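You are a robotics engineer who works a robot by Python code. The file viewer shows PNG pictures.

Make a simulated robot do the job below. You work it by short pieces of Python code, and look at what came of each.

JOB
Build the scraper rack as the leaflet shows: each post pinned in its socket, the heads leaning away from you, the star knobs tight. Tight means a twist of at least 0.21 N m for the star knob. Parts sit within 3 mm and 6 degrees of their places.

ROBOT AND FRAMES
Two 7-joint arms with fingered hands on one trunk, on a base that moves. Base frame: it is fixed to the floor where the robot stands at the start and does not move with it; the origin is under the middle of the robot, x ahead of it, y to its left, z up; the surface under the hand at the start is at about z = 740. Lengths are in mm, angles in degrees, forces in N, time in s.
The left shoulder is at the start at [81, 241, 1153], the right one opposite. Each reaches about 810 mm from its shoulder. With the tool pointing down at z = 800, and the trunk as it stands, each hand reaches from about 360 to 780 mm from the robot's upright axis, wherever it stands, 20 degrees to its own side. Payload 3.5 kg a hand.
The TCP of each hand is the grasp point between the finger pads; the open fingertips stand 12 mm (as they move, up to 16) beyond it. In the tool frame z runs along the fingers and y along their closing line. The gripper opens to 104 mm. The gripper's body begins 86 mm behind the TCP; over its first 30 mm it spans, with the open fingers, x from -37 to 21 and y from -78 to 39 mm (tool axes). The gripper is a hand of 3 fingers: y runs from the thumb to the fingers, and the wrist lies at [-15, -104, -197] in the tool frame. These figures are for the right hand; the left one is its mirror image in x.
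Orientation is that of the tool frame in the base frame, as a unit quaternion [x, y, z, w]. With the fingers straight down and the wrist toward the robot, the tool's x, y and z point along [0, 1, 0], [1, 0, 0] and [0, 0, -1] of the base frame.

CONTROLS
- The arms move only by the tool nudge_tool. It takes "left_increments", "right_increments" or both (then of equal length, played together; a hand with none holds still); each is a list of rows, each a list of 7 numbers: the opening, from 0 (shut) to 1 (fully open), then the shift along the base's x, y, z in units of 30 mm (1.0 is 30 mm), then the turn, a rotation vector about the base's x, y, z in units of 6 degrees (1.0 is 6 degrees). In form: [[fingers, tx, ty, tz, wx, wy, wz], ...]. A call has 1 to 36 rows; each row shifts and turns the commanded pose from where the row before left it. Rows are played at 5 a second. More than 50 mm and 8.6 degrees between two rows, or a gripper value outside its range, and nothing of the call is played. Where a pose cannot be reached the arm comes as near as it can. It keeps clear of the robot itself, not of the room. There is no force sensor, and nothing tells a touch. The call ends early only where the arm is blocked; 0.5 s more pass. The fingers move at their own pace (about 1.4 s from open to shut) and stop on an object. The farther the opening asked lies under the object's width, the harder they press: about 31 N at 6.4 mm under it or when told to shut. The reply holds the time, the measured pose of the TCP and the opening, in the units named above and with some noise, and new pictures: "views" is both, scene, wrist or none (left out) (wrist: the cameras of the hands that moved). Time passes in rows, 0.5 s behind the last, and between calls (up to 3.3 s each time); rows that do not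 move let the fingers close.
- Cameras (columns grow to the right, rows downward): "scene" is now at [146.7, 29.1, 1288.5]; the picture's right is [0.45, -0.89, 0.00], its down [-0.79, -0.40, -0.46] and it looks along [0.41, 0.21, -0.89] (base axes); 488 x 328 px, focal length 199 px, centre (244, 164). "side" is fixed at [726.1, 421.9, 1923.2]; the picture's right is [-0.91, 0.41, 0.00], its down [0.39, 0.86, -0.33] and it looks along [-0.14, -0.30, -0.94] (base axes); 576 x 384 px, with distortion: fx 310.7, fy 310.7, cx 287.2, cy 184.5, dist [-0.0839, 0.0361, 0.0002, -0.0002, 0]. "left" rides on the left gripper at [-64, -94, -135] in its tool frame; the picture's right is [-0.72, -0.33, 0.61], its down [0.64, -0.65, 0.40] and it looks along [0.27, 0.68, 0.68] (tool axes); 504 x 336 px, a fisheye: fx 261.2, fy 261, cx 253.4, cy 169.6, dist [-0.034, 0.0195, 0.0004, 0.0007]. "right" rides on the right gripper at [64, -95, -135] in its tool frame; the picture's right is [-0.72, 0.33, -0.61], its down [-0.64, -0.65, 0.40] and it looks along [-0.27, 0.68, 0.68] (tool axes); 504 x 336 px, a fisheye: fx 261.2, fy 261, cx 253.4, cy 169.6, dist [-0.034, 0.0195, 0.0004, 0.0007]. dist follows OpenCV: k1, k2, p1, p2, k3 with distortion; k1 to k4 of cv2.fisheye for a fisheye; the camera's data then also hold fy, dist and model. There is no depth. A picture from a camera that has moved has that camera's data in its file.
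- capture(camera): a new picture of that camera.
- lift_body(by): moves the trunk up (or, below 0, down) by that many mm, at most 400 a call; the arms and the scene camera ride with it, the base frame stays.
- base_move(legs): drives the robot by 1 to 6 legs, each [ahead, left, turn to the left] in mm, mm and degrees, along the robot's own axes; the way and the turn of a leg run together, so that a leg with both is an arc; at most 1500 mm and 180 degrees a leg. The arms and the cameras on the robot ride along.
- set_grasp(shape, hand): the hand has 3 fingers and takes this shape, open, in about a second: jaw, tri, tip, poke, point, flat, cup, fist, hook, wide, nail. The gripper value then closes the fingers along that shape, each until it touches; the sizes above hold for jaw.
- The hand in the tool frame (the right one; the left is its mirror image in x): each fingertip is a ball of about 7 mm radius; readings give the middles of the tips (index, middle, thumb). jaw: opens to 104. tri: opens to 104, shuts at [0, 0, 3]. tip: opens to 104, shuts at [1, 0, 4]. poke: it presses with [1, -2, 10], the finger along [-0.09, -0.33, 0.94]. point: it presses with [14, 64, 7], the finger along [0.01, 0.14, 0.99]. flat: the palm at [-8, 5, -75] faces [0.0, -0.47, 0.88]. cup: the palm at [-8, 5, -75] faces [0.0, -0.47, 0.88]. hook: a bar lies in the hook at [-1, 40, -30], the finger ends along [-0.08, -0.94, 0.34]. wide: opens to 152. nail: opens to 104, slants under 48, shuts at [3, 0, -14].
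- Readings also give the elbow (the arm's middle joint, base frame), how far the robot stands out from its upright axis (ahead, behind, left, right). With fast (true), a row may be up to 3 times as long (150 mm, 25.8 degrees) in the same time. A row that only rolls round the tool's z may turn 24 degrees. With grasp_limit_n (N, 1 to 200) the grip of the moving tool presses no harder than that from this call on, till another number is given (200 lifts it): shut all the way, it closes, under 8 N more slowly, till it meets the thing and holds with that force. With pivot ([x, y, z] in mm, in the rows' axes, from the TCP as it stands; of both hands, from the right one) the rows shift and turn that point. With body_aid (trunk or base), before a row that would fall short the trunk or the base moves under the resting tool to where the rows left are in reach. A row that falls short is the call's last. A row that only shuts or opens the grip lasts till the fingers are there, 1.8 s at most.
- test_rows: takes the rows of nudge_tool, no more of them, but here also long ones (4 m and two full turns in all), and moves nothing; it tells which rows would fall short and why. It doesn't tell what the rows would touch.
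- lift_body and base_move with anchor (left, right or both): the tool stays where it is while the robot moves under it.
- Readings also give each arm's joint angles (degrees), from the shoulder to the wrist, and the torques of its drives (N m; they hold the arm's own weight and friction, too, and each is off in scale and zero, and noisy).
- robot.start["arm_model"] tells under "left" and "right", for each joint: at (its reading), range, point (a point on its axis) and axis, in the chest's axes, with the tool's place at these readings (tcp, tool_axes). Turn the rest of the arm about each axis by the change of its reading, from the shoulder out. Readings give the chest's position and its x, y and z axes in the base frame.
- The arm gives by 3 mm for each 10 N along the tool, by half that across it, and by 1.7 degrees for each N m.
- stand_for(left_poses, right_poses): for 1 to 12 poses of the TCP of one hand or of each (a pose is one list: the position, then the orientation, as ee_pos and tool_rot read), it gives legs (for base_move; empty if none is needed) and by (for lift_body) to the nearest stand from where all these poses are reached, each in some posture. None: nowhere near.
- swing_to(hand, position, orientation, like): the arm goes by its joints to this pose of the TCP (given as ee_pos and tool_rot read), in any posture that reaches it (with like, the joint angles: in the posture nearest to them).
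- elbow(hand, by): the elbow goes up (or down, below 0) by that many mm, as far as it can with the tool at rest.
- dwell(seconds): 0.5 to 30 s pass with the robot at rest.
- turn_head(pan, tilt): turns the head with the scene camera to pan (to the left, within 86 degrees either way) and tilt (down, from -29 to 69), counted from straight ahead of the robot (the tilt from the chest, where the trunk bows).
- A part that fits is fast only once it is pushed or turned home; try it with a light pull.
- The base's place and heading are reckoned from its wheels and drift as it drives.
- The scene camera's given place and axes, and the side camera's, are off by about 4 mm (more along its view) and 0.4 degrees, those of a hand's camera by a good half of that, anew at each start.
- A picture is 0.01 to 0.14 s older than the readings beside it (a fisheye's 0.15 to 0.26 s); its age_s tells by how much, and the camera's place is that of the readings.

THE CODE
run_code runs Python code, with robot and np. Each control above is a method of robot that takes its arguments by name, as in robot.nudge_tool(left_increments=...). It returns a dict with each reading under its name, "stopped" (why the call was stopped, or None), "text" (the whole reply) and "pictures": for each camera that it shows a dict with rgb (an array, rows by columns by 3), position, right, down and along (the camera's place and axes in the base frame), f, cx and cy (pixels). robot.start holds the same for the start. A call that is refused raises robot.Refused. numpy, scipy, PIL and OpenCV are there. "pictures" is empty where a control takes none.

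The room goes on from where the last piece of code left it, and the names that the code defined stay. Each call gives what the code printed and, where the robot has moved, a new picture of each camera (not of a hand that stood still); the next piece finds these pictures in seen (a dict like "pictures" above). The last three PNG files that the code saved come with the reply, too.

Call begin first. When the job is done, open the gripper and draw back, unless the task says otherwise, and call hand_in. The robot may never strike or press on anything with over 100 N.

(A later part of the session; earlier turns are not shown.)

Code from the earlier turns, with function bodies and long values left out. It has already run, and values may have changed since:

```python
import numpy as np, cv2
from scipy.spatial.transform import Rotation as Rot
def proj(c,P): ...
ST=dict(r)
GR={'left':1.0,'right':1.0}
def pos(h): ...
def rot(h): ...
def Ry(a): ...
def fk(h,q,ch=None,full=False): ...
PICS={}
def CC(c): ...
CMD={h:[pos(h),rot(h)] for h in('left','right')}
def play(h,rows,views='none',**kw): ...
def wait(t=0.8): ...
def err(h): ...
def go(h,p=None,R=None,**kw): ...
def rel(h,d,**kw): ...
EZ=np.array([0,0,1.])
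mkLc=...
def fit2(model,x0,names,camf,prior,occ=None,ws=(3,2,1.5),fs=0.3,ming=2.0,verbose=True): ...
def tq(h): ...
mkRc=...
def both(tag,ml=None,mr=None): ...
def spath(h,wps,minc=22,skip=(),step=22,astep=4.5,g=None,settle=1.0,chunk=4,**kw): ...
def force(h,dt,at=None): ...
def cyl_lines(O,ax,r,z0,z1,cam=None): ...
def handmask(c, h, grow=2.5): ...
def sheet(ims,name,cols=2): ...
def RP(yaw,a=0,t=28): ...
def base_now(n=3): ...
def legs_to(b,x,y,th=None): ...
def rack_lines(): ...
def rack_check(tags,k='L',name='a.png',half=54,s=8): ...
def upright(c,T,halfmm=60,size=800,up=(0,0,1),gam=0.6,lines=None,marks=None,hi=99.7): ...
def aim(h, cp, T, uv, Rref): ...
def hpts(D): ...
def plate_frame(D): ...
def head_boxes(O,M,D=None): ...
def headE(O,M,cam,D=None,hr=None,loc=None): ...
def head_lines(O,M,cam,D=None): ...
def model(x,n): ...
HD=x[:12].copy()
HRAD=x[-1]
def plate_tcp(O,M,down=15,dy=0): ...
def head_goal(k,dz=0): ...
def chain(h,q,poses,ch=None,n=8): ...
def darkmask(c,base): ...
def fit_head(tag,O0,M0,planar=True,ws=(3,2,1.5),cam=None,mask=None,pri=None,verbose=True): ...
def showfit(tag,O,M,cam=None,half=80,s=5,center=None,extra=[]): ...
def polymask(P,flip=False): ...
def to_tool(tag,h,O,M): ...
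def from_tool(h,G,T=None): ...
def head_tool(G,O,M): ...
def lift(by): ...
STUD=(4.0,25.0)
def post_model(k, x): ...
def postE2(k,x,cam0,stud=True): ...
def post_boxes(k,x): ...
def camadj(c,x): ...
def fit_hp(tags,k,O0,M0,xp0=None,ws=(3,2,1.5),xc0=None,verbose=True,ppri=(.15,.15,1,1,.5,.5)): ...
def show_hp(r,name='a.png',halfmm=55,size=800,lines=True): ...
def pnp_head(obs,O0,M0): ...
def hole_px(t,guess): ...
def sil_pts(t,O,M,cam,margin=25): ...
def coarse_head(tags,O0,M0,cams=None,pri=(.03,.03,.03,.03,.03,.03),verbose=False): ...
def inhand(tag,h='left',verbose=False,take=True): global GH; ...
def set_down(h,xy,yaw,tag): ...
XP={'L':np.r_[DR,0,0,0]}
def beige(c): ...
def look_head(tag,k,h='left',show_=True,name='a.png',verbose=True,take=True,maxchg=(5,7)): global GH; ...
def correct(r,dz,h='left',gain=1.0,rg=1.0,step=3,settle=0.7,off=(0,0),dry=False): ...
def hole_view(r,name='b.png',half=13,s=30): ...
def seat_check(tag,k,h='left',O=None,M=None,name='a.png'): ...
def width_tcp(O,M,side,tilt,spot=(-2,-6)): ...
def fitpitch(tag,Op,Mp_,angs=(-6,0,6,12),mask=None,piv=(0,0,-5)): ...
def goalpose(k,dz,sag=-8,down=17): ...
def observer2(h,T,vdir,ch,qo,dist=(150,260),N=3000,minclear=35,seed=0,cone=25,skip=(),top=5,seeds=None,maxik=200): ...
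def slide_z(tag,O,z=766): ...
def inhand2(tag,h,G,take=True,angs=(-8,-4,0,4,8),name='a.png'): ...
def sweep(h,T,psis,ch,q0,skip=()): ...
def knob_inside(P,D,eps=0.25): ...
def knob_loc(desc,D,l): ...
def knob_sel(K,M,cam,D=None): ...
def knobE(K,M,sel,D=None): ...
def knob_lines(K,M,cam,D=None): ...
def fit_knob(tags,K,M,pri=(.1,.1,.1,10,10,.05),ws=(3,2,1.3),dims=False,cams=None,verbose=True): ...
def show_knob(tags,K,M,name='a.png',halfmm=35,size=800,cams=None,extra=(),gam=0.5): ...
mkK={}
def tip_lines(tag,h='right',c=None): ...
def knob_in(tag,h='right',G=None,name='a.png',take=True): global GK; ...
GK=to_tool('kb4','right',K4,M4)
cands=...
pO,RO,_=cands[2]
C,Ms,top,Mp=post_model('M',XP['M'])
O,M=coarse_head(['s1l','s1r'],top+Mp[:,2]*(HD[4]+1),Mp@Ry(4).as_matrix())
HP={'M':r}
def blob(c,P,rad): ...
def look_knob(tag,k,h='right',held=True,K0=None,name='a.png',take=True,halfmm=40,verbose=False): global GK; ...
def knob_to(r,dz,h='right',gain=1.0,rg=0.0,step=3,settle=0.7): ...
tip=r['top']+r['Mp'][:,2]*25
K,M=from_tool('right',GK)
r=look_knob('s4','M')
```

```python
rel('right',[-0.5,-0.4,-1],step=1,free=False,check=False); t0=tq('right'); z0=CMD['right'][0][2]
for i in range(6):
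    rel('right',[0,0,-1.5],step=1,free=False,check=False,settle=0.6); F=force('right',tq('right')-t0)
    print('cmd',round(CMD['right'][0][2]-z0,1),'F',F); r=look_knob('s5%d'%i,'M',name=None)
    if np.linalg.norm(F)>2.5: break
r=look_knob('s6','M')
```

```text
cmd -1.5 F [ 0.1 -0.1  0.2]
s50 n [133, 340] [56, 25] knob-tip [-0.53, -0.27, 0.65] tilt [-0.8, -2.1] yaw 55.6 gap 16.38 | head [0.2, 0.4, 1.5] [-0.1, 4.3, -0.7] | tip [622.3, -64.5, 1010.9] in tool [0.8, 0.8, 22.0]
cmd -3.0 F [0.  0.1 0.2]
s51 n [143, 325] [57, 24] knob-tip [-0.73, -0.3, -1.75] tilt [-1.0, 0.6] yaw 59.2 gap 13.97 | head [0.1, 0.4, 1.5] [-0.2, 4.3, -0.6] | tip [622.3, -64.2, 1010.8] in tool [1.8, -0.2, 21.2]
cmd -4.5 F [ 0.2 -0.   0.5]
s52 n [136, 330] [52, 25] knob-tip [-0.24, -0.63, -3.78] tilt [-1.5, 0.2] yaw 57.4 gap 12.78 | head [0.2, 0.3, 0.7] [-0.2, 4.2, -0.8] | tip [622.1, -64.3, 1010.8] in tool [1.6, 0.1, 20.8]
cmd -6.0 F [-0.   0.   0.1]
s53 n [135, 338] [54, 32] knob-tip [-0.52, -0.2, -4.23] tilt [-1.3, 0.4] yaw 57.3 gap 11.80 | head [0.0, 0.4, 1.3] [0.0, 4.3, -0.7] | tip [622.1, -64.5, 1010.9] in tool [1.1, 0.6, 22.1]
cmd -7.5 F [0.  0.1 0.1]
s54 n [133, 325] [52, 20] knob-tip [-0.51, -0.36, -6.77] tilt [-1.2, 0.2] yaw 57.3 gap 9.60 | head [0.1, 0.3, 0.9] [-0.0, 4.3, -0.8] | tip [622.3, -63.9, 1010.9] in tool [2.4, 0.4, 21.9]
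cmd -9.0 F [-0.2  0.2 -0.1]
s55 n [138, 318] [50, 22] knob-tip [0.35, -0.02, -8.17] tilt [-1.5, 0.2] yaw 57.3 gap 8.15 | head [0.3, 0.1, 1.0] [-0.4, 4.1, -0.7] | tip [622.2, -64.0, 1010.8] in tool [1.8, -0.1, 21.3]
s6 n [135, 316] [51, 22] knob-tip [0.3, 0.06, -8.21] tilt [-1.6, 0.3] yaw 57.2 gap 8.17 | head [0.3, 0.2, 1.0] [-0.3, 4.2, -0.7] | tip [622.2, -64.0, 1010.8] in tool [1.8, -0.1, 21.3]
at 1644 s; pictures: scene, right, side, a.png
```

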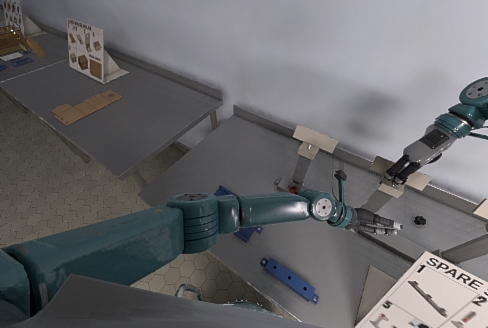

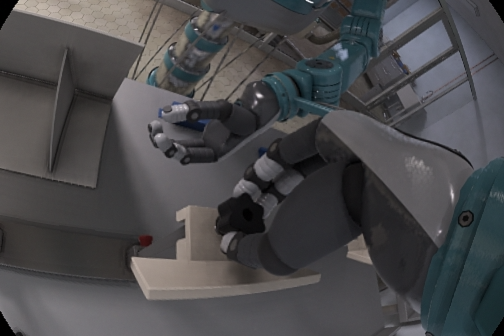

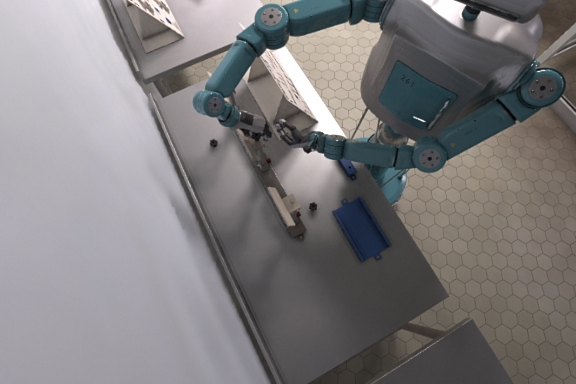

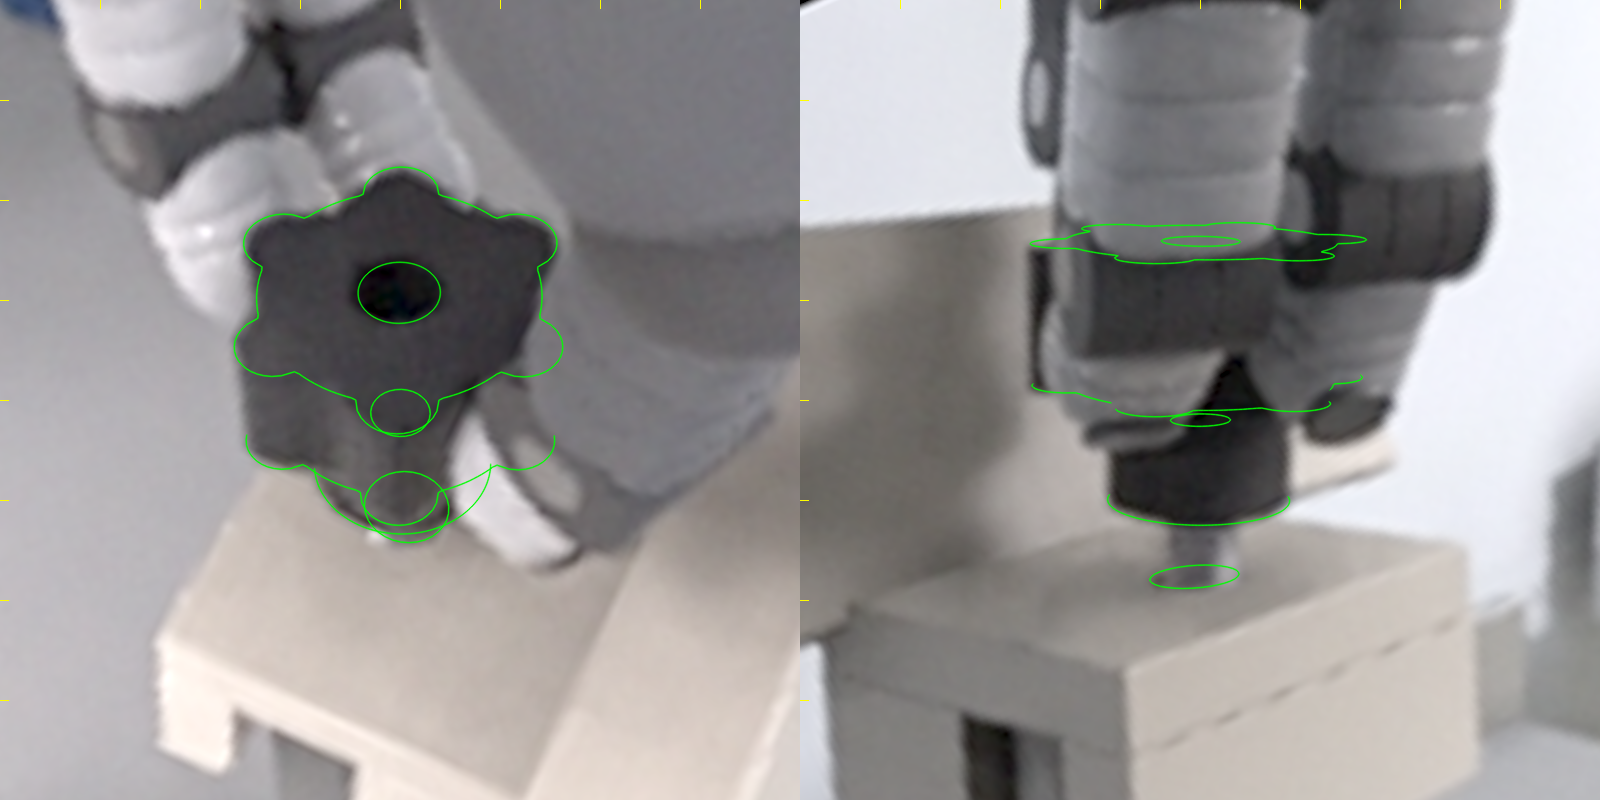

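```python
for i in range(7):
    rel('right',[0,0,-1.2],step=1,free=False,check=False,settle=0.6); dt=tq('right')-t0; F=force('right',dt)
    print('cmd',round(CMD['right'][0][2]-z0,1),'F',F,dt.round(2).tolist()); r=look_knob('s7%d'%i,'M',name=None)
    if np.linalg.norm(F)>2.0: break
r=look_knob('s8','M')
```

```text
cmd -10.2 F [-0.1  0.2  0. ] [0.04, 0.2, -0.29, -0.11, -0.01, 0.0, 0.01]
s70 n [139, 312] [51, 24] knob-tip [0.28, -0.08, -9.7] tilt [-1.5, 0.3] yaw 57.0 gap 6.70 | head [0.3, 0.2, 0.9] [-0.4, 4.1, -0.7] | tip [622.1, -63.9, 1010.8] in tool [1.7, -0.5, 21.4]
cmd -11.4 F [-1.   0.6 -1.7] [1.15, 0.64, -0.11, 0.15, -0.05, 0.0, 0.02]
s71 n [132, 311] [54, 25] knob-tip [0.05, -0.27, -11.78] tilt [0.7, -0.9] yaw 57.4 gap 4.29 | head [0.6, -0.2, 1.2] [-0.4, 4.2, -0.7] | tip [622.4, -64.4, 1010.9] in tool [1.4, 0.9, 22.1]
s8 n [135, 310] [55, 25] knob-tip [-0.0, -0.24, -11.83] tilt [0.7, -0.9] yaw 57.6 gap 4.28 | head [0.6, -0.2, 1.2] [-0.4, 4.1, -0.7] | tip [622.4, -64.4, 1010.9] in tool [1.3, 0.9, 22.2]
at 1647 s; pictures: scene, right, side, a.png
```

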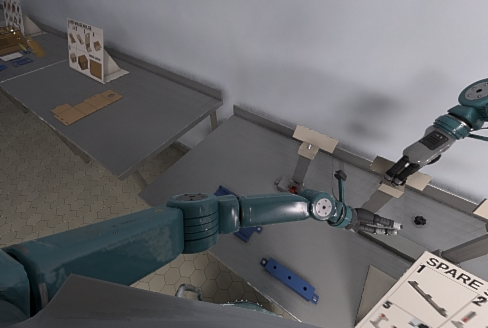

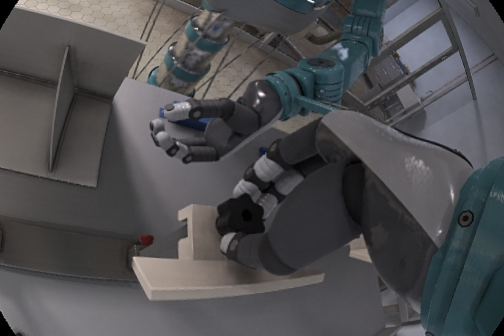

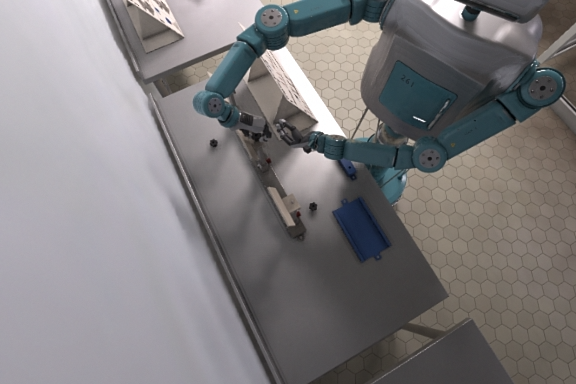

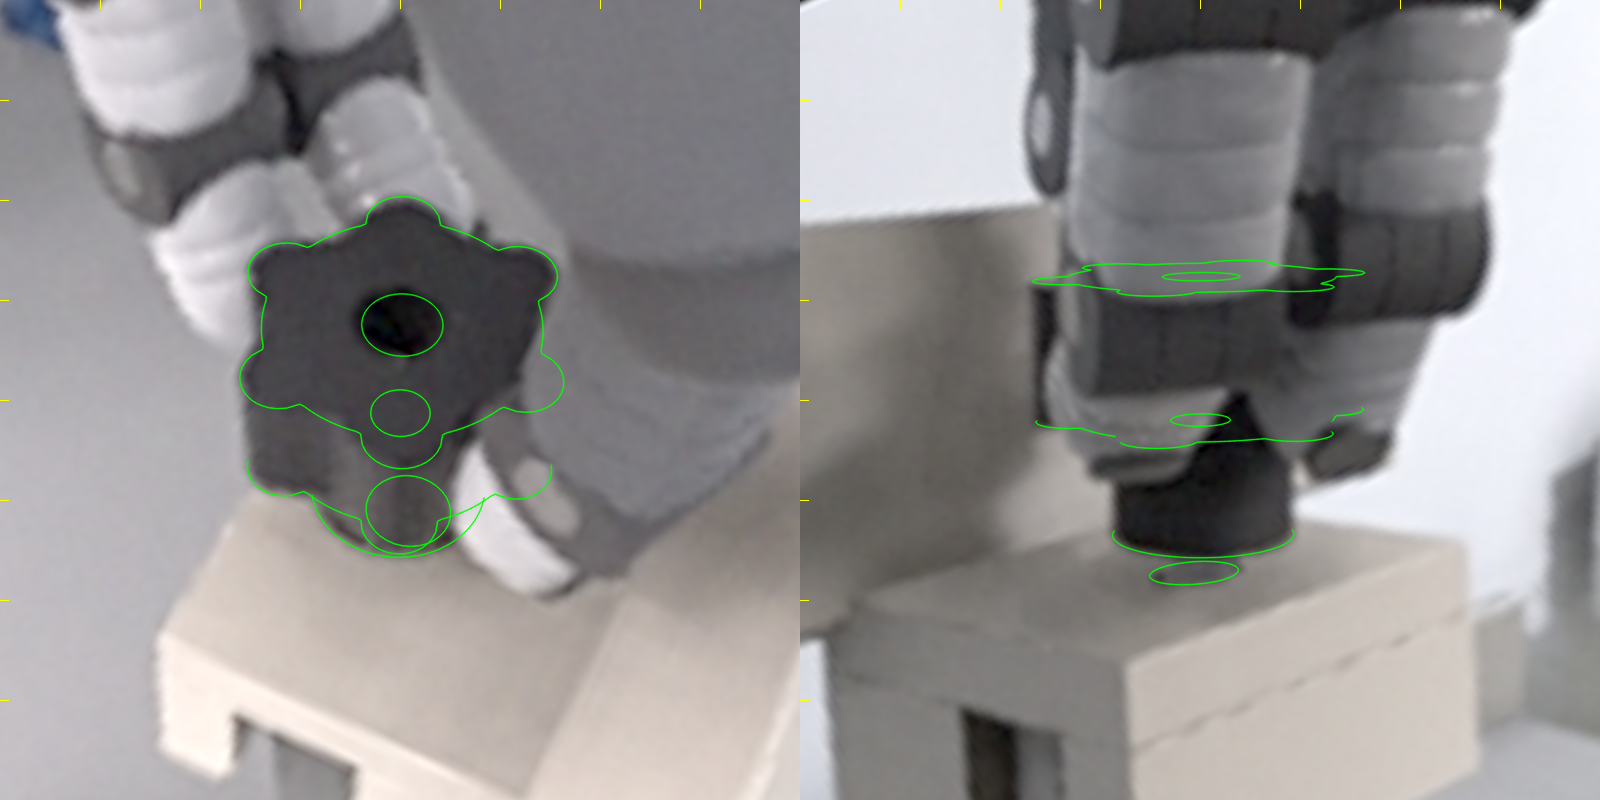

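```python
for i in range(3):
    rel('right',[0,0,-1.0],step=1,free=False,check=False,settle=0.6); dt=tq('right')-t0; F=force('right',dt)
    print('cmd',round(CMD['right'][0][2]-z0,1),'F',F,dt.round(2).tolist()); r=look_knob('s9%d'%i,'M',name=None)
    if F[2]>2.0: break
```

```text
cmd -12.4 F [0.  0.4 2.3] [-1.02, 0.23, -0.93, -0.21, -0.26, 0.09, -0.01]
s90 n [143, 306] [57, 29] knob-tip [-0.32, 0.14, -11.85] tilt [0.5, -0.7] yaw 57.4 gap 4.24 | head [0.2, 0.3, 1.2] [-0.4, 4.1, -0.7] | tip [622.9, -64.2, 1010.8] in tool [0.9, 0.8, 21.8]
at 1648 s; pictures: scene, side
```

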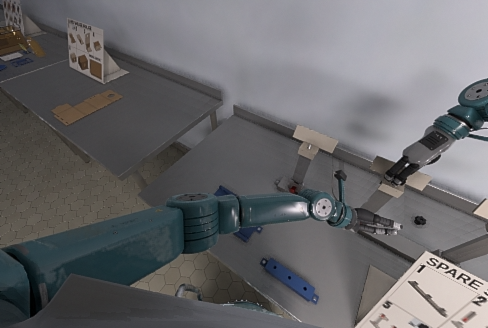

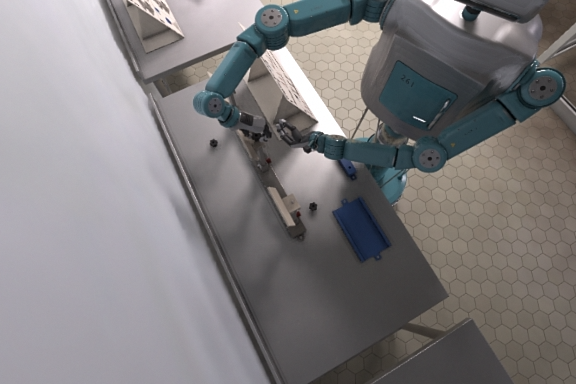

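```python
def psi(h='right'):
    y=CMD[h][1].apply([0,1,0]); return np.degrees(np.arctan2(y[1],y[0]))
def turn(h,dpsi,dz=0,off=None,astep=4,settle=0.6,g=None,d=(0,0,0),ax=None,**kw):
    p,R=CMD[h]; off=np.array(AXT if off is None else off,float); ax=EZ if ax is None else ax; P=p+R.apply(off); n=max(1,int(np.ceil(abs(dpsi)/astep))); rows=[]; pp=p
    for i in range(1,n+1):
        Ri=Rot.from_rotvec(ax*dpsi*i/n,degrees=True); pi=P+Ri.apply(p-P)+(np.array(d)+[0,0,dz])*i/n
        rows.append([GR[h] if g is None else g,*((pi-pp)/30),*(ax*dpsi/n/6)]); pp=pi
    r=play(h,[[float(a) for a in w] for w in rows],**kw)
    if r.get('bad'): raise RuntimeError('stopped')
    if settle: wait(settle)
def wrench(h,dt,at=None):
    P,M,pts,axs=fk(h,ST[h+'_joint angles'],None,True); P=P if at is None else at
    J=np.c_[np.cross(axs,(P-pts)/1000),axs]; w=1/np.array([.3,.3,.25,.2,.05,.05,.03])
    x=-np.linalg.lstsq(np.vstack([J*w[:,None],np.diag([.1,.1,.1,8,8,.3])]),np.r_[dt*w,np.zeros(6)],rcond=None)[0]; return x
AXT=np.array([1.1,0.5,0]); LOG=[]
def rec(label,h='right'):
    LOG.append(dict(l=label,psi=psi(h),q=np.array(ST[h+'_joint angles']),tq=tq(h),tips=np.array(ST[h+'_fingertips']),z=CMD[h][0][2],err=err(h))); print('%s psi %.0f tq'%(label,psi(h)),tq(h).round(2).tolist(),'err',err(h)[0],err(h)[1])
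rec('a')
for i in range(6):
    turn('right',-20,dz=-0.1); rec('a'); r=look_knob('t1%d'%i,'M',name='a.png' if i==5 else None)
    if np.hypot(*r['dk'][:2])>2 or np.linalg.norm(r['tilt'])>5: print('check'); break
```

```text
a psi 150 tq [15.91, 0.58, 5.12, -0.29, 0.17, -0.35, -0.01] err [ 0.1  0.  -0.7] [0.1 0.1 0. ]
a psi 130 tq [14.14, 0.42, 6.0, -0.41, 0.28, -0.16, -0.08] err [-1.6  1.2 -0.2] [0.3 0.5 0.1]
t10 n [196, 311] [57, 27] knob-tip [0.39, -0.29, -12.28] tilt [0.5, -1.2] yaw 38.3 gap 4.18 | head [0.7, -0.0, 0.9] [-0.3, 4.3, -1.2] | tip [620.2, -63.7, 1010.9] in tool [1.9, -0.1, 22.6]
a psi 110 tq [14.15, 0.78, 7.66, -0.06, 0.42, -0.13, 0.03] err [-1.5  1.3 -1.2] [ 0.   0.1 -0.1]
t11 n [183, 301] [57, 36] knob-tip [0.24, -0.26, -12.67] tilt [-1.1, -0.2] yaw 16.5 gap 4.33 | head [0.6, -0.1, 0.3] [-0.2, 4.2, -1.3] | tip [620.4, -63.9, 1010.9] in tool [1.9, -0.4, 21.9]
a psi 90 tq [12.04, 0.76, 7.51, 0.13, 0.25, 0.08, -0.03] err [-0.8  0.6 -0.9] [ 0.4  0.1 -0.1]
t12 n [146, 304] [56, 30] knob-tip [0.1, -0.21, -12.71] tilt [-0.7, 0.2] yaw 57.1 gap 4.34 | head [0.5, 0.0, 0.3] [0.2, 4.4, -1.1] | tip [621.0, -63.8, 1010.8] in tool [1.9, -0.1, 22.2]
a psi 70 tq [11.52, -0.49, 8.5, 0.02, 0.19, 0.34, -0.03] err [ 1.  -0.2 -1.3] [0.3 0.  0.1]
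t13 n [136, 298] [55, 35] knob-tip [0.39, -0.64, -13.06] tilt [-0.4, 0.1] yaw 39.8 gap 4.17 | head [0.9, -0.3, 0.1] [0.2, 4.5, -1.2] | tip [622.1, -63.7, 1010.8] in tool [2.4, 0.1, 22.1]
a psi 50 tq [10.78, -0.94, 8.66, 0.08, 0.01, 0.53, -0.04] err [ 1.   0.1 -1.1] [ 0.4 -0.   0.3]
t14 n [164, 292] [56, 37] knob-tip [-0.27, 0.19, -12.78] tilt [-0.4, 0.1] yaw 19.1 gap 4.02 | head [0.2, 0.5, 0.5] [0.1, 4.3, -1.2] | tip [622.7, -63.7, 1010.9] in tool [2.6, -0.1, 21.8]
a psi 30 tq [10.44, -0.38, 7.54, 0.31, -0.17, 0.25, -0.02] err [-0.9 -0.3 -0.7] [ 0.3 -0.2  0.1]
t15 n [147, 298] [54, 38] knob-tip [-0.07, -0.05, -12.82] tilt [-0.1, -0.2] yaw 59.8 gap 3.92 | head [0.4, 0.2, 0.6] [0.0, 4.3, -1.1] | tip [622.2, -63.2, 1010.9] in tool [2.1, 1.0, 22.2]
at 1662 s; pictures: scene, right, side, a.png
```

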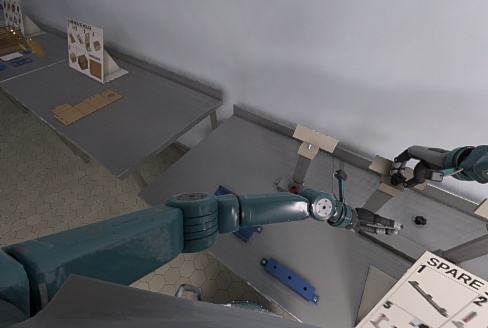

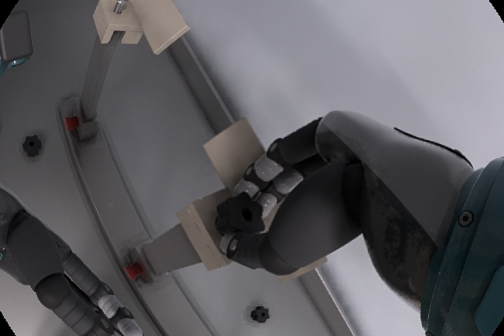

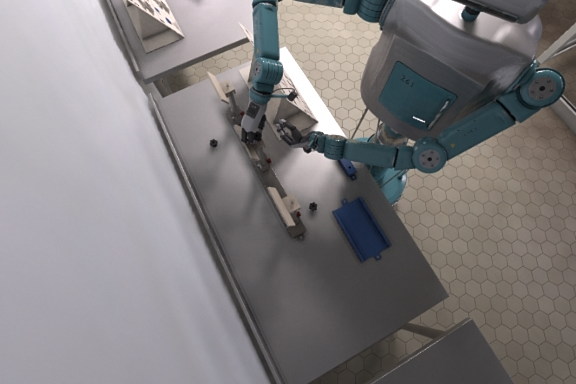

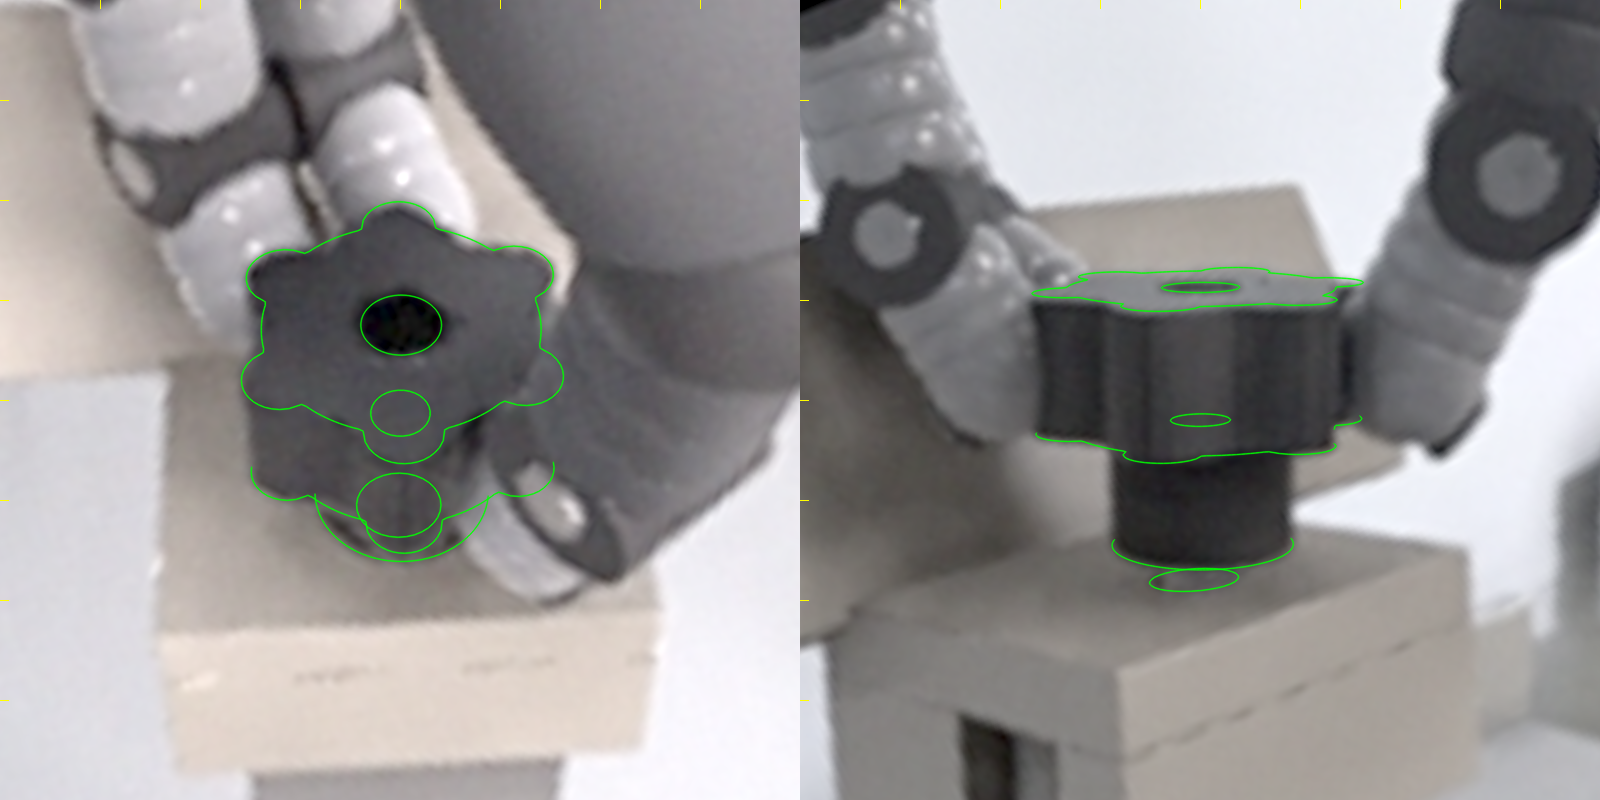

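```python
def back(h='right',dpsi=120,up=18,gopen=0.35,dz=0):
    play(h,[[0.30,0,0,0,0,0,0]]*2); wait(0.5)
    go(h,CMD[h][0]+[0,0,up],step=6,free=False,check=False,settle=0)
    turn(h,dpsi,astep=8,g=gopen,settle=0.5)
    go(h,CMD[h][0]+[0,0,dz-up],step=5,free=False,check=False,settle=0.7)
KL=(r['K'],r['MK']); back()
r=look_knob('t2','M',held=False,K0=KL); print(ST['right_fingertips'],err('right'))
```

```text
t2 n [148, 297] [59, 33] knob-tip [-0.38, 0.23, -12.2] tilt [0.4, -0.6] yaw 59.7 gap 3.72 | head [0.2, 0.4, 1.4] [-0.6, 4.1, -0.8] | tip [623.8, -64.4, 1010.9] in tool [-1.5, -1.4, 21.9]
[[9.4, 24.8, 4.8], [-7.6, 25.1, 4.0], [0.6, -26.2, 2.9]] (array([-2.2, -1.1, -0.3]), array([ 0.2,  0.2, -0.1]))
at 1670 s; pictures: scene, right, side, a.png
```

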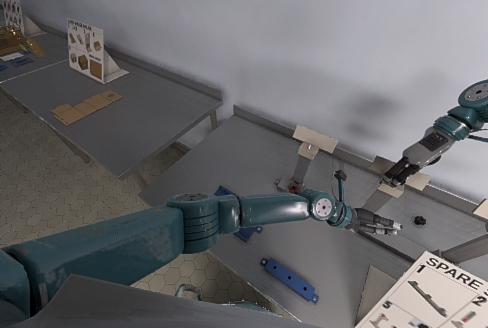

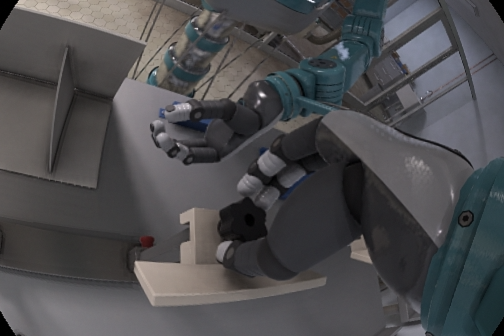

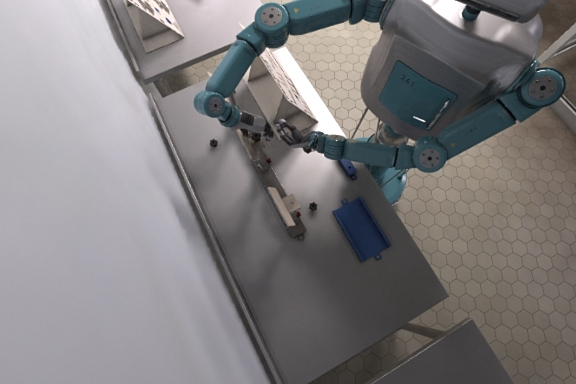

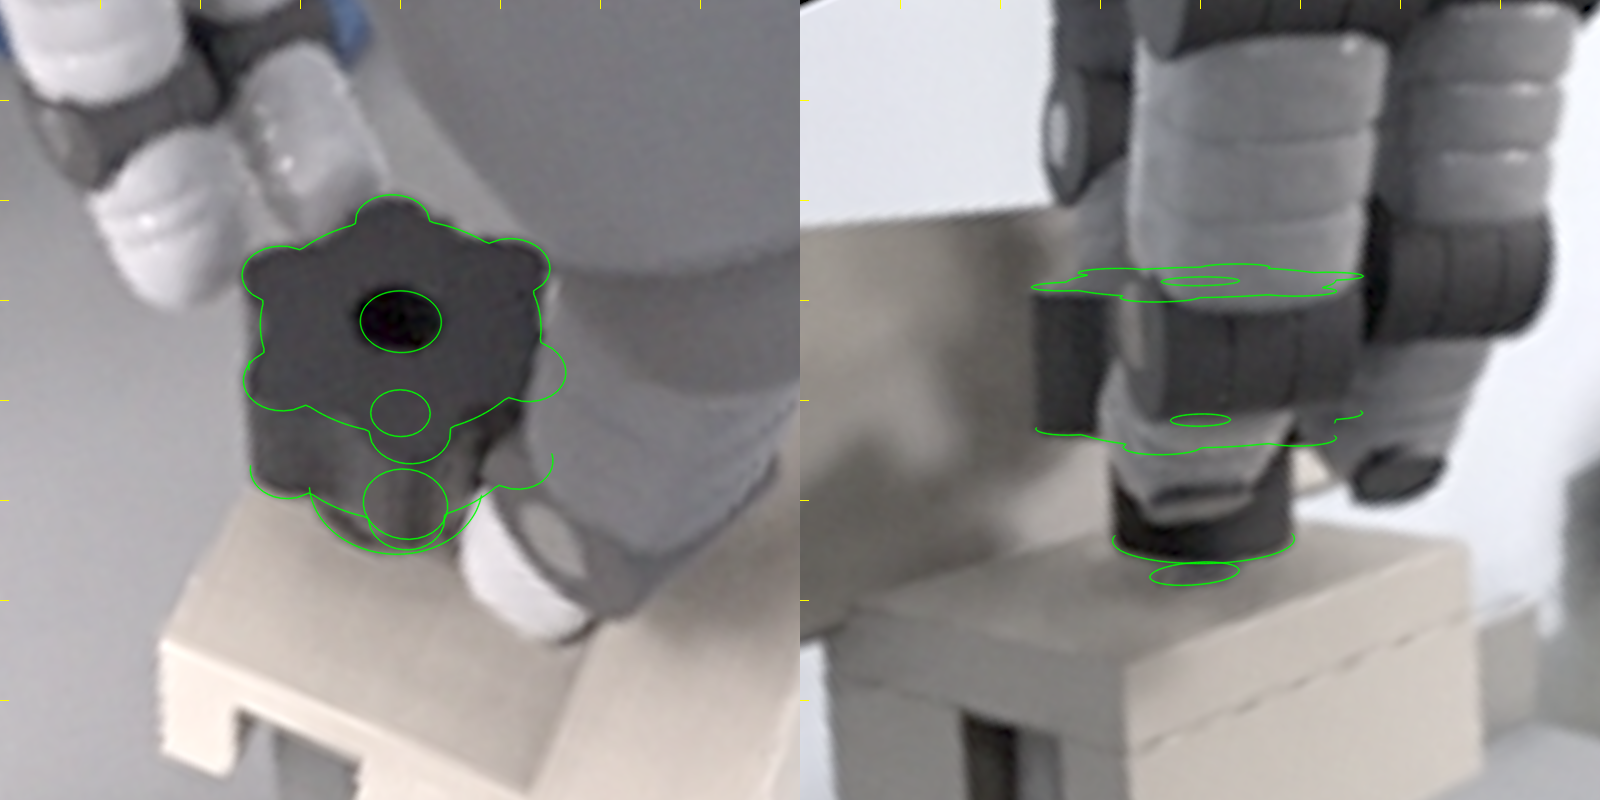

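```python
AXT=np.array([1.2,0.3,0]); GT=np.array([1.2,0.3,22.3])
def center(r,tag,k,h='right',tol=1.2):
    for i in range(2):
        G=to_tool(r['tags'][0],h,r['K'],r['MK']); e=G[0]-GT; dy=(r['yaw']+30-psi(h)+30)%60-30
        if np.linalg.norm(e)<tol and abs(dy)<4: break
        turn(h,dy if abs(dy)>=2 else 0,d=CMD[h][1].apply(e)*0.9,astep=4,settle=0.6)
        if np.linalg.norm(e)<2.2: break
        r=look_knob(tag+'c%d'%i,k,h,held=False,K0=(r['K'],r['MK']),name=None)
    return r
def stroke(tag,k,r,h='right',seg=(60,60),pitch=1.0,gg=0.186,name=None):
    global GK
    r=center(r,tag,k,h); play(h,[[gg,0,0,0,0,0,0]]); wait(0.5); GK=to_tool(r['tags'][0],h,r['K'],r['MK']); GK=(GT.copy(),rot(h).as_matrix().T@r['MK']); rec(tag,h)
    for j,a in enumerate(seg):
        turn(h,-a,dz=-pitch*a/360,astep=6); rec(tag,h)
    r=look_knob(tag+'e',k,h,name=name); return r
def cycle(tag,k,r,h='right',**kw):
    r=stroke(tag,k,r,h,**kw); KL=(r['K'],r['MK']); back(h,dpsi=150-psi(h)); return look_knob(tag+'b',k,h,held=False,K0=KL,name=None)
for i in range(3): r=cycle('t3%d'%i,'M',r)
r=look_knob('t3','M',held=False,K0=(r['K'],r['MK']))
```

```text
t30c0 n [133, 299] [64, 22] knob-tip [0.06, -0.06, -12.45] tilt [0.2, -1.0] yaw 59.9 gap 3.81 | head [0.4, 0.2, 1.1] [-0.5, 4.2, -0.8] | tip [623.6, -63.7, 1010.8] in tool [2.9, 0.3, 21.5]
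t30 psi 150 tq [17.15, 0.8, 5.68, -0.28, 0.4, -0.44, -0.02] err [-0.1  0.8 -1.2] [ 0.2  0.2 -0.1]
t30 psi 90 tq [12.77, -0.4, 8.85, -0.07, 0.47, 0.13, -0.05] err [ 0.8  0.3 -0. ] [ 0.2  0.2 -0.1]
t30 psi 30 tq [13.59, -0.79, 10.82, -0.35, -0.71, 0.72, 0.09] err [ 0.8  0.5 -1.2] [ 0.3 -0.1  0. ]
t30e n [148, 296] [53, 39] knob-tip [-0.04, -0.13, -13.19] tilt [-0.1, -0.4] yaw 0.8 gap 3.48 | head [0.4, 0.2, 0.6] [0.2, 4.4, -0.6] | tip [625.4, -63.0, 1010.8] in tool [1.9, 0.1, 22.9]
t30b n [137, 309] [60, 33] knob-tip [-0.2, 0.23, -12.2] tilt [0.0, -0.7] yaw 0.9 gap 3.43 | head [0.2, 0.4, 1.7] [-0.3, 4.2, -0.6] | tip [625.3, -63.9, 1010.8] in tool [0.6, -0.8, 23.8]
t31 psi 150 tq [17.45, 0.64, 5.54, -0.41, 0.36, -0.45, 0.03] err [-0.4  2.  -1.2] [ 0.2  0.6 -0.1]
t31 psi 90 tq [11.69, -0.29, 7.3, 0.17, 0.31, 0.07, -0.05] err [-0.5  1.1 -1.1] [0.3 0.1 0.5]
t31 psi 30 tq [13.18, -1.02, 10.64, -0.49, -0.65, 0.64, 0.08] err [-0.2  0.7 -0.2] [ 0.2 -0.3 -0.2]
t31e n [129, 244] [48, 30] knob-tip [-1.09, 1.16, -11.42] tilt [-1.5, -4.6] yaw 5.5 gap 2.62 | head [-0.7, -4.0, 3.0] [2.6, 5.7, 4.4] | tip [625.6, -61.3, 1010.7] in tool [4.9, 0.6, 20.5]
t31b n [145, 299] [57, 26] knob-tip [-0.12, 0.19, -13.27] tilt [0.4, -0.9] yaw 1.5 gap 2.92 | head [0.4, 0.2, 1.1] [-0.5, 4.2, -0.7] | tip [624.8, -64.2, 1010.8] in tool [1.0, 0.7, 22.8]
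t32 psi 150 tq [17.35, 0.77, 5.8, -0.43, 0.39, -0.48, 0.03] err [-0.8  0.3  0.2] [ 0.4  0.3 -0. ]
t32 psi 90 tq [12.88, -0.27, 8.64, -0.08, 0.48, 0.17, 0.02] err [-0.1  0.2  0.2] [ 0.3  0.2 -0. ]
t32 psi 30 tq [12.33, -0.74, 9.3, -0.29, -0.49, 0.51, 0.01] err [-0.4  2.3 -0.7] [ 0.2 -0.4 -0. ]
t32e n [138, 249] [55, 37] knob-tip [0.02, -0.03, -13.86] tilt [-0.3, -0.3] yaw 0.8 gap 2.73 | head [0.4, -0.3, 0.7] [1.3, 5.0, 0.4] | tip [625.4, -61.9, 1010.8] in tool [1.5, -0.1, 22.0]
t32b n [132, 295] [56, 18] knob-tip [-0.18, 0.21, -13.51] tilt [0.3, -0.9] yaw 1.7 gap 2.58 | head [0.2, 0.4, 1.2] [-0.2, 4.3, -0.6] | tip [625.1, -63.8, 1010.8] in tool [2.2, -0.2, 20.8]
t3 n [136, 296] [56, 18] knob-tip [-0.18, 0.18, -13.56] tilt [0.4, -0.9] yaw 1.6 gap 2.56 | head [0.2, 0.4, 1.2] [-0.2, 4.3, -0.6] | tip [625.1, -63.7, 1010.8] in tool [2.2, -0.2, 20.9]
at 1724 s; pictures: scene, right, side, a.png
```

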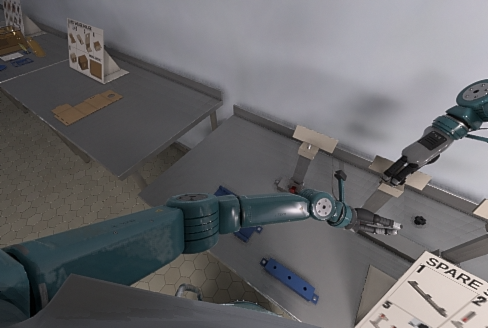

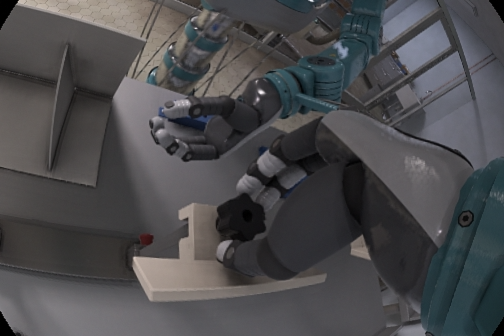

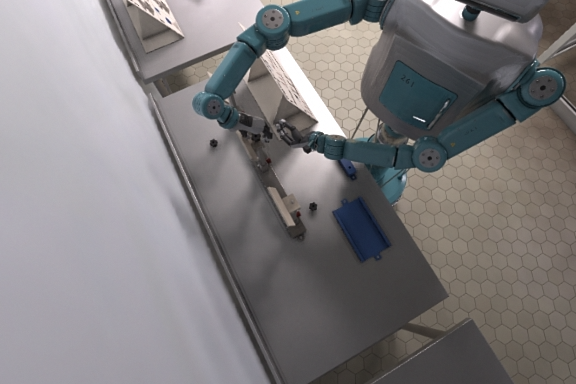

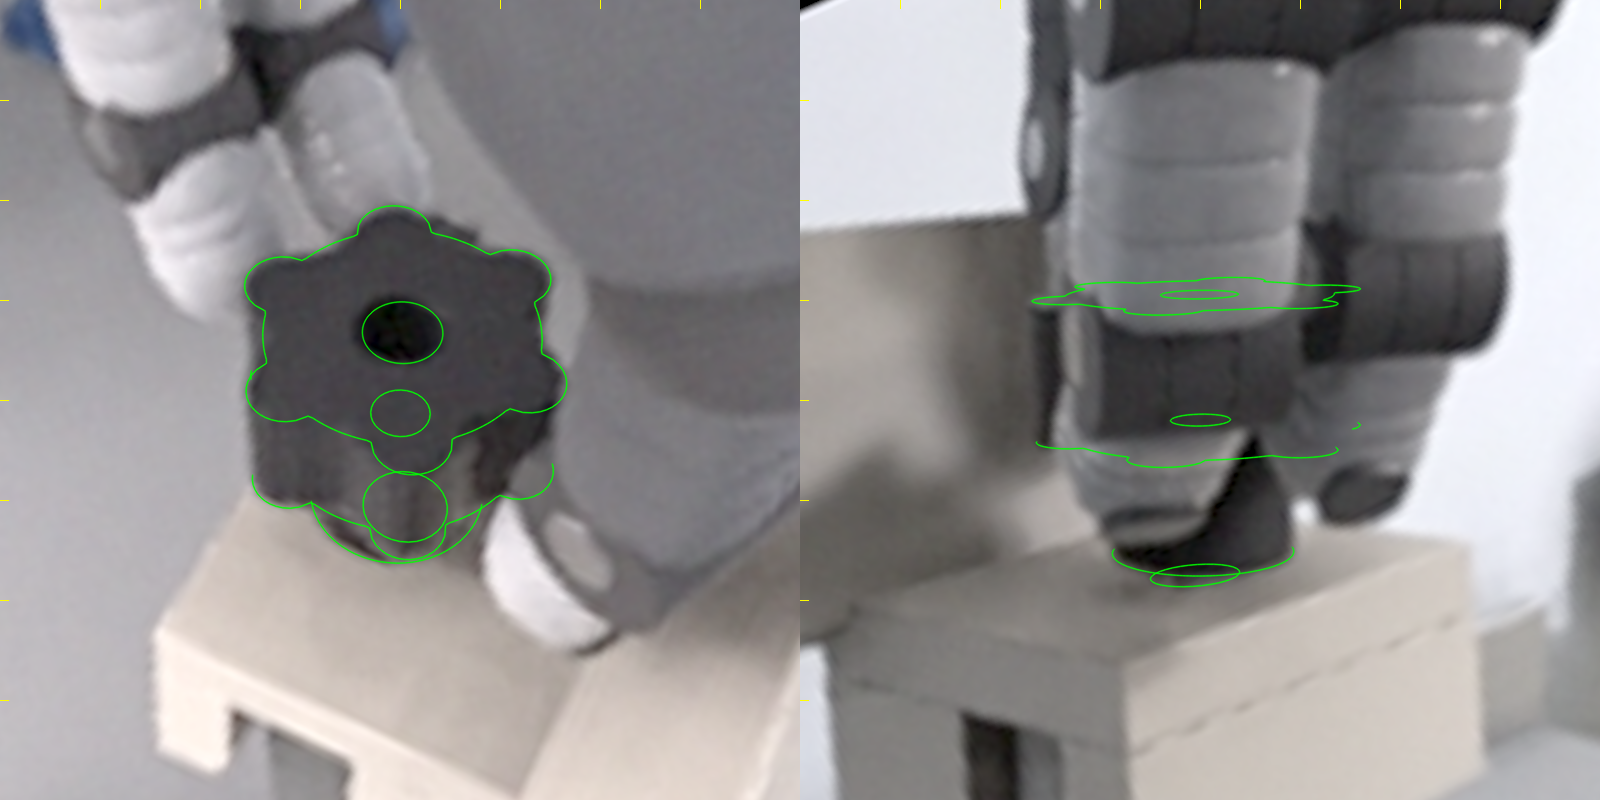

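```python
def wrench_q(h,q,dt):
    P,M,pts,axs=fk(h,q,None,True); J=np.c_[np.cross(axs,(P-pts)/1000),axs]; w=1/np.array([.3,.3,.25,.2,.05,.05,.03])
    return -np.linalg.lstsq(np.vstack([J*w[:,None],np.diag([.1,.1,.1,8,8,.3])]),np.r_[dt*w,np.zeros(6)],rcond=None)[0]
base={round(l['psi']):l for l in LOG if l['l']=='a'}
for l in LOG:
    if l['l']!='a':
        b_=base[round(l['psi']/10)*10]; print(l['l'],round(l['psi']),wrench_q('right',l['q'],l['tq']-b_['tq']).round(2).tolist(),(l['q']-b_['q']).round().tolist())
```

```text
t30 150 [-0.24, 0.0, -2.51, -0.04, 0.01, 0.0] [1.0, -0.0, -4.0, -1.0, 3.0, 1.0, -1.0]
t30 90 [-0.65, -1.0, -2.12, 0.11, -0.14, -0.16] [4.0, -1.0, -5.0, -1.0, 2.0, 1.0, -1.0]
t30 30 [-1.89, -0.68, -6.5, 0.1, -0.05, 0.1] [1.0, -0.0, -1.0, -1.0, 0.0, 1.0, 0.0]
t31 150 [-0.43, -0.01, -2.86, 0.02, 0.01, 0.02] [3.0, -1.0, -7.0, -2.0, 5.0, 1.0, -2.0]
t31 90 [-0.29, -1.32, 1.17, 0.05, -0.09, -0.09] [3.0, -1.0, -4.0, -2.0, 2.0, 0.0, -2.0]
t31 30 [-2.13, -0.91, -5.63, 0.13, -0.1, 0.1] [2.0, -1.0, -3.0, -1.0, -0.0, 1.0, 1.0]
t32 150 [-0.34, 0.12, -3.05, -0.01, 0.0, 0.03] [2.0, -1.0, -5.0, -2.0, 4.0, 1.0, -2.0]
t32 90 [-0.54, -1.0, -1.99, 0.11, -0.12, -0.06] [4.0, -1.0, -5.0, -1.0, 3.0, 1.0, -2.0]
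t32 30 [-1.56, -0.46, -3.41, 0.05, -0.08, 0.0] [5.0, -2.0, -7.0, -1.0, -1.0, 2.0, 2.0]
at 1724 s; pictures: none, as the robot has not moved
```

```python
BIAS=np.array([-0.8,0,0])
def center(r,tag,k,h='right',tol=1.2):
    for i in range(2):
        G=to_tool(r['tags'][0],h,r['K']+BIAS,r['MK']); e=G[0]-GT; dy=(r['yaw']+30-psi(h)+30)%60-30
        if np.linalg.norm(e)>6: raise RuntimeError('large offset %s'%e)
        if np.linalg.norm(e)<tol and abs(dy)<4: break
        turn(h,dy if abs(dy)>=2 else 0,d=CMD[h][1].apply(e)*0.8,astep=4,settle=0.6)
        if np.linalg.norm(e)<2.4: break
        r=look_knob(tag+'c%d'%i,k,h,held=False,K0=(r['K'],r['MK']),name=None)
    return r
def cycle(tag,k,r,h='right',**kw):
    K0=r['K'].copy(); r=stroke(tag,k,r,h,**kw); KL=(K0-[0,0,0.4],r['MK']); back(h,dpsi=150-psi(h)); return look_knob(tag+'b',k,h,held=False,K0=KL,name=None)
for i in range(4): r=cycle('t4%d'%i,'M',r,pitch=1.25)
r=look_knob('t4','M',held=False,K0=(r['K'],r['MK']))
```

```text
t40 psi 150 tq [17.05, 0.72, 5.65, -0.55, 0.42, -0.48, -0.01] err [-0.4  2.1 -1.3] [ 0.2  0.4 -0. ]
t40 psi 90 tq [14.32, -0.17, 10.04, -0.55, 0.53, 0.4, 0.0] err [-0.4  0.4 -1.3] [ 0.3 -0.1  0.3]
t40 psi 30 tq [12.7, -1.16, 9.78, 0.07, -0.35, 0.47, 0.07] err [-1.   1.3 -0.6] [ 0.  -0.2  0.2]
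t40e n [155, 294] [54, 40] knob-tip [-0.17, -0.01, -14.28] tilt [-0.3, -0.1] yaw 2.1 gap 2.27 | head [0.1, 0.4, 0.8] [0.1, 4.4, -0.7] | tip [624.8, -62.8, 1010.8] in tool [2.0, 0.9, 23.2]
  path err [1.3 2.  3.3] [ 0.1  0.  -0.1]
t40b n [138, 301] [58, 33] knob-tip [-0.12, 0.11, -13.57] tilt [-0.1, -0.7] yaw 2.1 gap 2.14 | head [0.2, 0.3, 1.6] [-0.1, 4.3, -0.6] | tip [625.3, -63.7, 1010.8] in tool [1.9, 1.4, 26.3]
t41c0 n [141, 301] [58, 33] knob-tip [-0.04, -0.05, -14.31] tilt [0.2, -0.6] yaw 2.7 gap 2.06 | head [0.4, 0.2, 0.9] [-0.3, 4.3, -0.7] | tip [624.9, -63.9, 1010.8] in tool [0.3, -0.1, 21.9]
t41 psi 152 tq [17.51, 0.82, 5.52, -0.56, 0.35, -0.52, -0.02] err [0.7 1.3 1.3] [ 0.2  0.2 -0.2]
t41 psi 92 tq [14.22, -0.59, 9.83, -0.29, 0.68, 0.23, 0.02] err [-0.   1.7  1. ] [0.2 0.2 0.3]
t41 psi 32 tq [12.97, -1.16, 9.8, 0.04, -0.39, 0.57, 0.07] err [-0.5  2.7  1.5] [ 0.1 -0.2  0. ]
t41e n [149, 284] [57, 39] knob-tip [0.1, -0.1, -14.72] tilt [-0.2, -0.3] yaw 4.2 gap 1.88 | head [0.5, 0.1, 0.7] [0.0, 4.4, -1.2] | tip [622.6, -61.6, 1010.9] in tool [2.2, 0.2, 22.1]
t41b n [133, 298] [61, 19] knob-tip [0.32, -0.24, -14.64] tilt [0.4, -1.0] yaw 5.1 gap 1.78 | head [0.7, -0.1, 0.9] [-0.3, 4.3, -1.1] | tip [623.2, -63.9, 1010.9] in tool [1.8, 0.2, 20.8]
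t42 psi 155 tq [16.89, 0.79, 5.55, -0.7, 0.38, -0.5, 0.01] err [-1.8  2.   0.3] [ 0.3  0.3 -0. ]
t42 psi 95 tq [13.33, -0.35, 8.05, -0.17, 0.39, -0.08, 0.07] err [-0.8  0.9  1.1] [0.3 0.4 0. ]
t42 psi 35 tq [12.49, -1.24, 9.87, 0.07, -0.33, 0.61, 0.08] err [0.3 1.4 1.5] [ 0.4 -0.4  0.3]
t42e n [148, 292] [50, 37] knob-tip [-0.0, 0.06, -14.9] tilt [-0.4, -0.9] yaw 5.7 gap 1.63 | head [0.4, 0.2, 0.8] [0.3, 4.5, -1.2] | tip [622.3, -61.8, 1010.8] in tool [3.7, 0.8, 23.1]
  path err [-1.1  4.4  2.1] [-0.   0.1 -0. ]
t42b n [129, 297] [59, 23] knob-tip [-0.14, 0.17, -15.08] tilt [0.3, -0.9] yaw 5.6 gap 1.32 | head [0.2, 0.4, 0.9] [-0.3, 4.1, -0.9] | tip [623.7, -63.6, 1010.8] in tool [1.8, -2.4, 23.8]
t43c0 n [124, 292] [57, 30] knob-tip [0.08, 0.02, -14.82] tilt [0.3, -0.8] yaw 5.9 gap 1.31 | head [0.3, 0.3, 1.2] [-0.4, 4.3, -0.9] | tip [623.5, -63.9, 1010.9] in tool [-0.6, 0.1, 23.2]
t43 psi 156 tq [17.85, 0.74, 5.31, -0.38, 0.36, -0.52, 0.02] err [-0.1  3.3  2.6] [ 0.   0.2 -0.1]
t43 psi 96 tq [13.29, -0.21, 8.19, -0.14, 0.51, 0.09, 0.0] err [0.7 1.2 1.2] [0.1 0.3 0.2]
t43 psi 36 tq [11.33, -1.25, 8.35, 0.2, -0.18, 0.54, 0.08] err [-0.1  2.2  3.3] [ 0.1 -0.   0.1]
t43e n [133, 242] [59, 38] knob-tip [0.08, -0.12, -15.15] tilt [-0.4, -0.1] yaw 7.8 gap 1.09 | head [0.3, 0.2, 1.1] [0.6, 4.6, -0.6] | tip [624.1, -61.8, 1010.8] in tool [2.5, 1.5, 22.7]
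  path err [-0.5  2.4  3.5] [ 0.1 -0.3  0. ]
  path err [-0.7  1.7  3.6] [-0.1  0.3  0. ]
t43b n [138, 292] [58, 33] knob-tip [-0.11, 0.16, -15.2] tilt [0.2, -0.3] yaw 6.6 gap 0.95 | head [0.3, 0.4, 1.2] [-0.5, 4.1, -0.6] | tip [625.0, -64.2, 1010.8] in tool [-0.2, -1.0, 23.0]
t4 n [140, 295] [60, 33] knob-tip [-0.1, 0.17, -15.22] tilt [0.2, -0.4] yaw 6.4 gap 0.95 | head [0.3, 0.4, 1.2] [-0.4, 4.2, -0.7] | tip [625.0, -64.2, 1010.8] in tool [-0.2, -1.0, 23.1]
at 1800 s; pictures: scene, side, a.png
```

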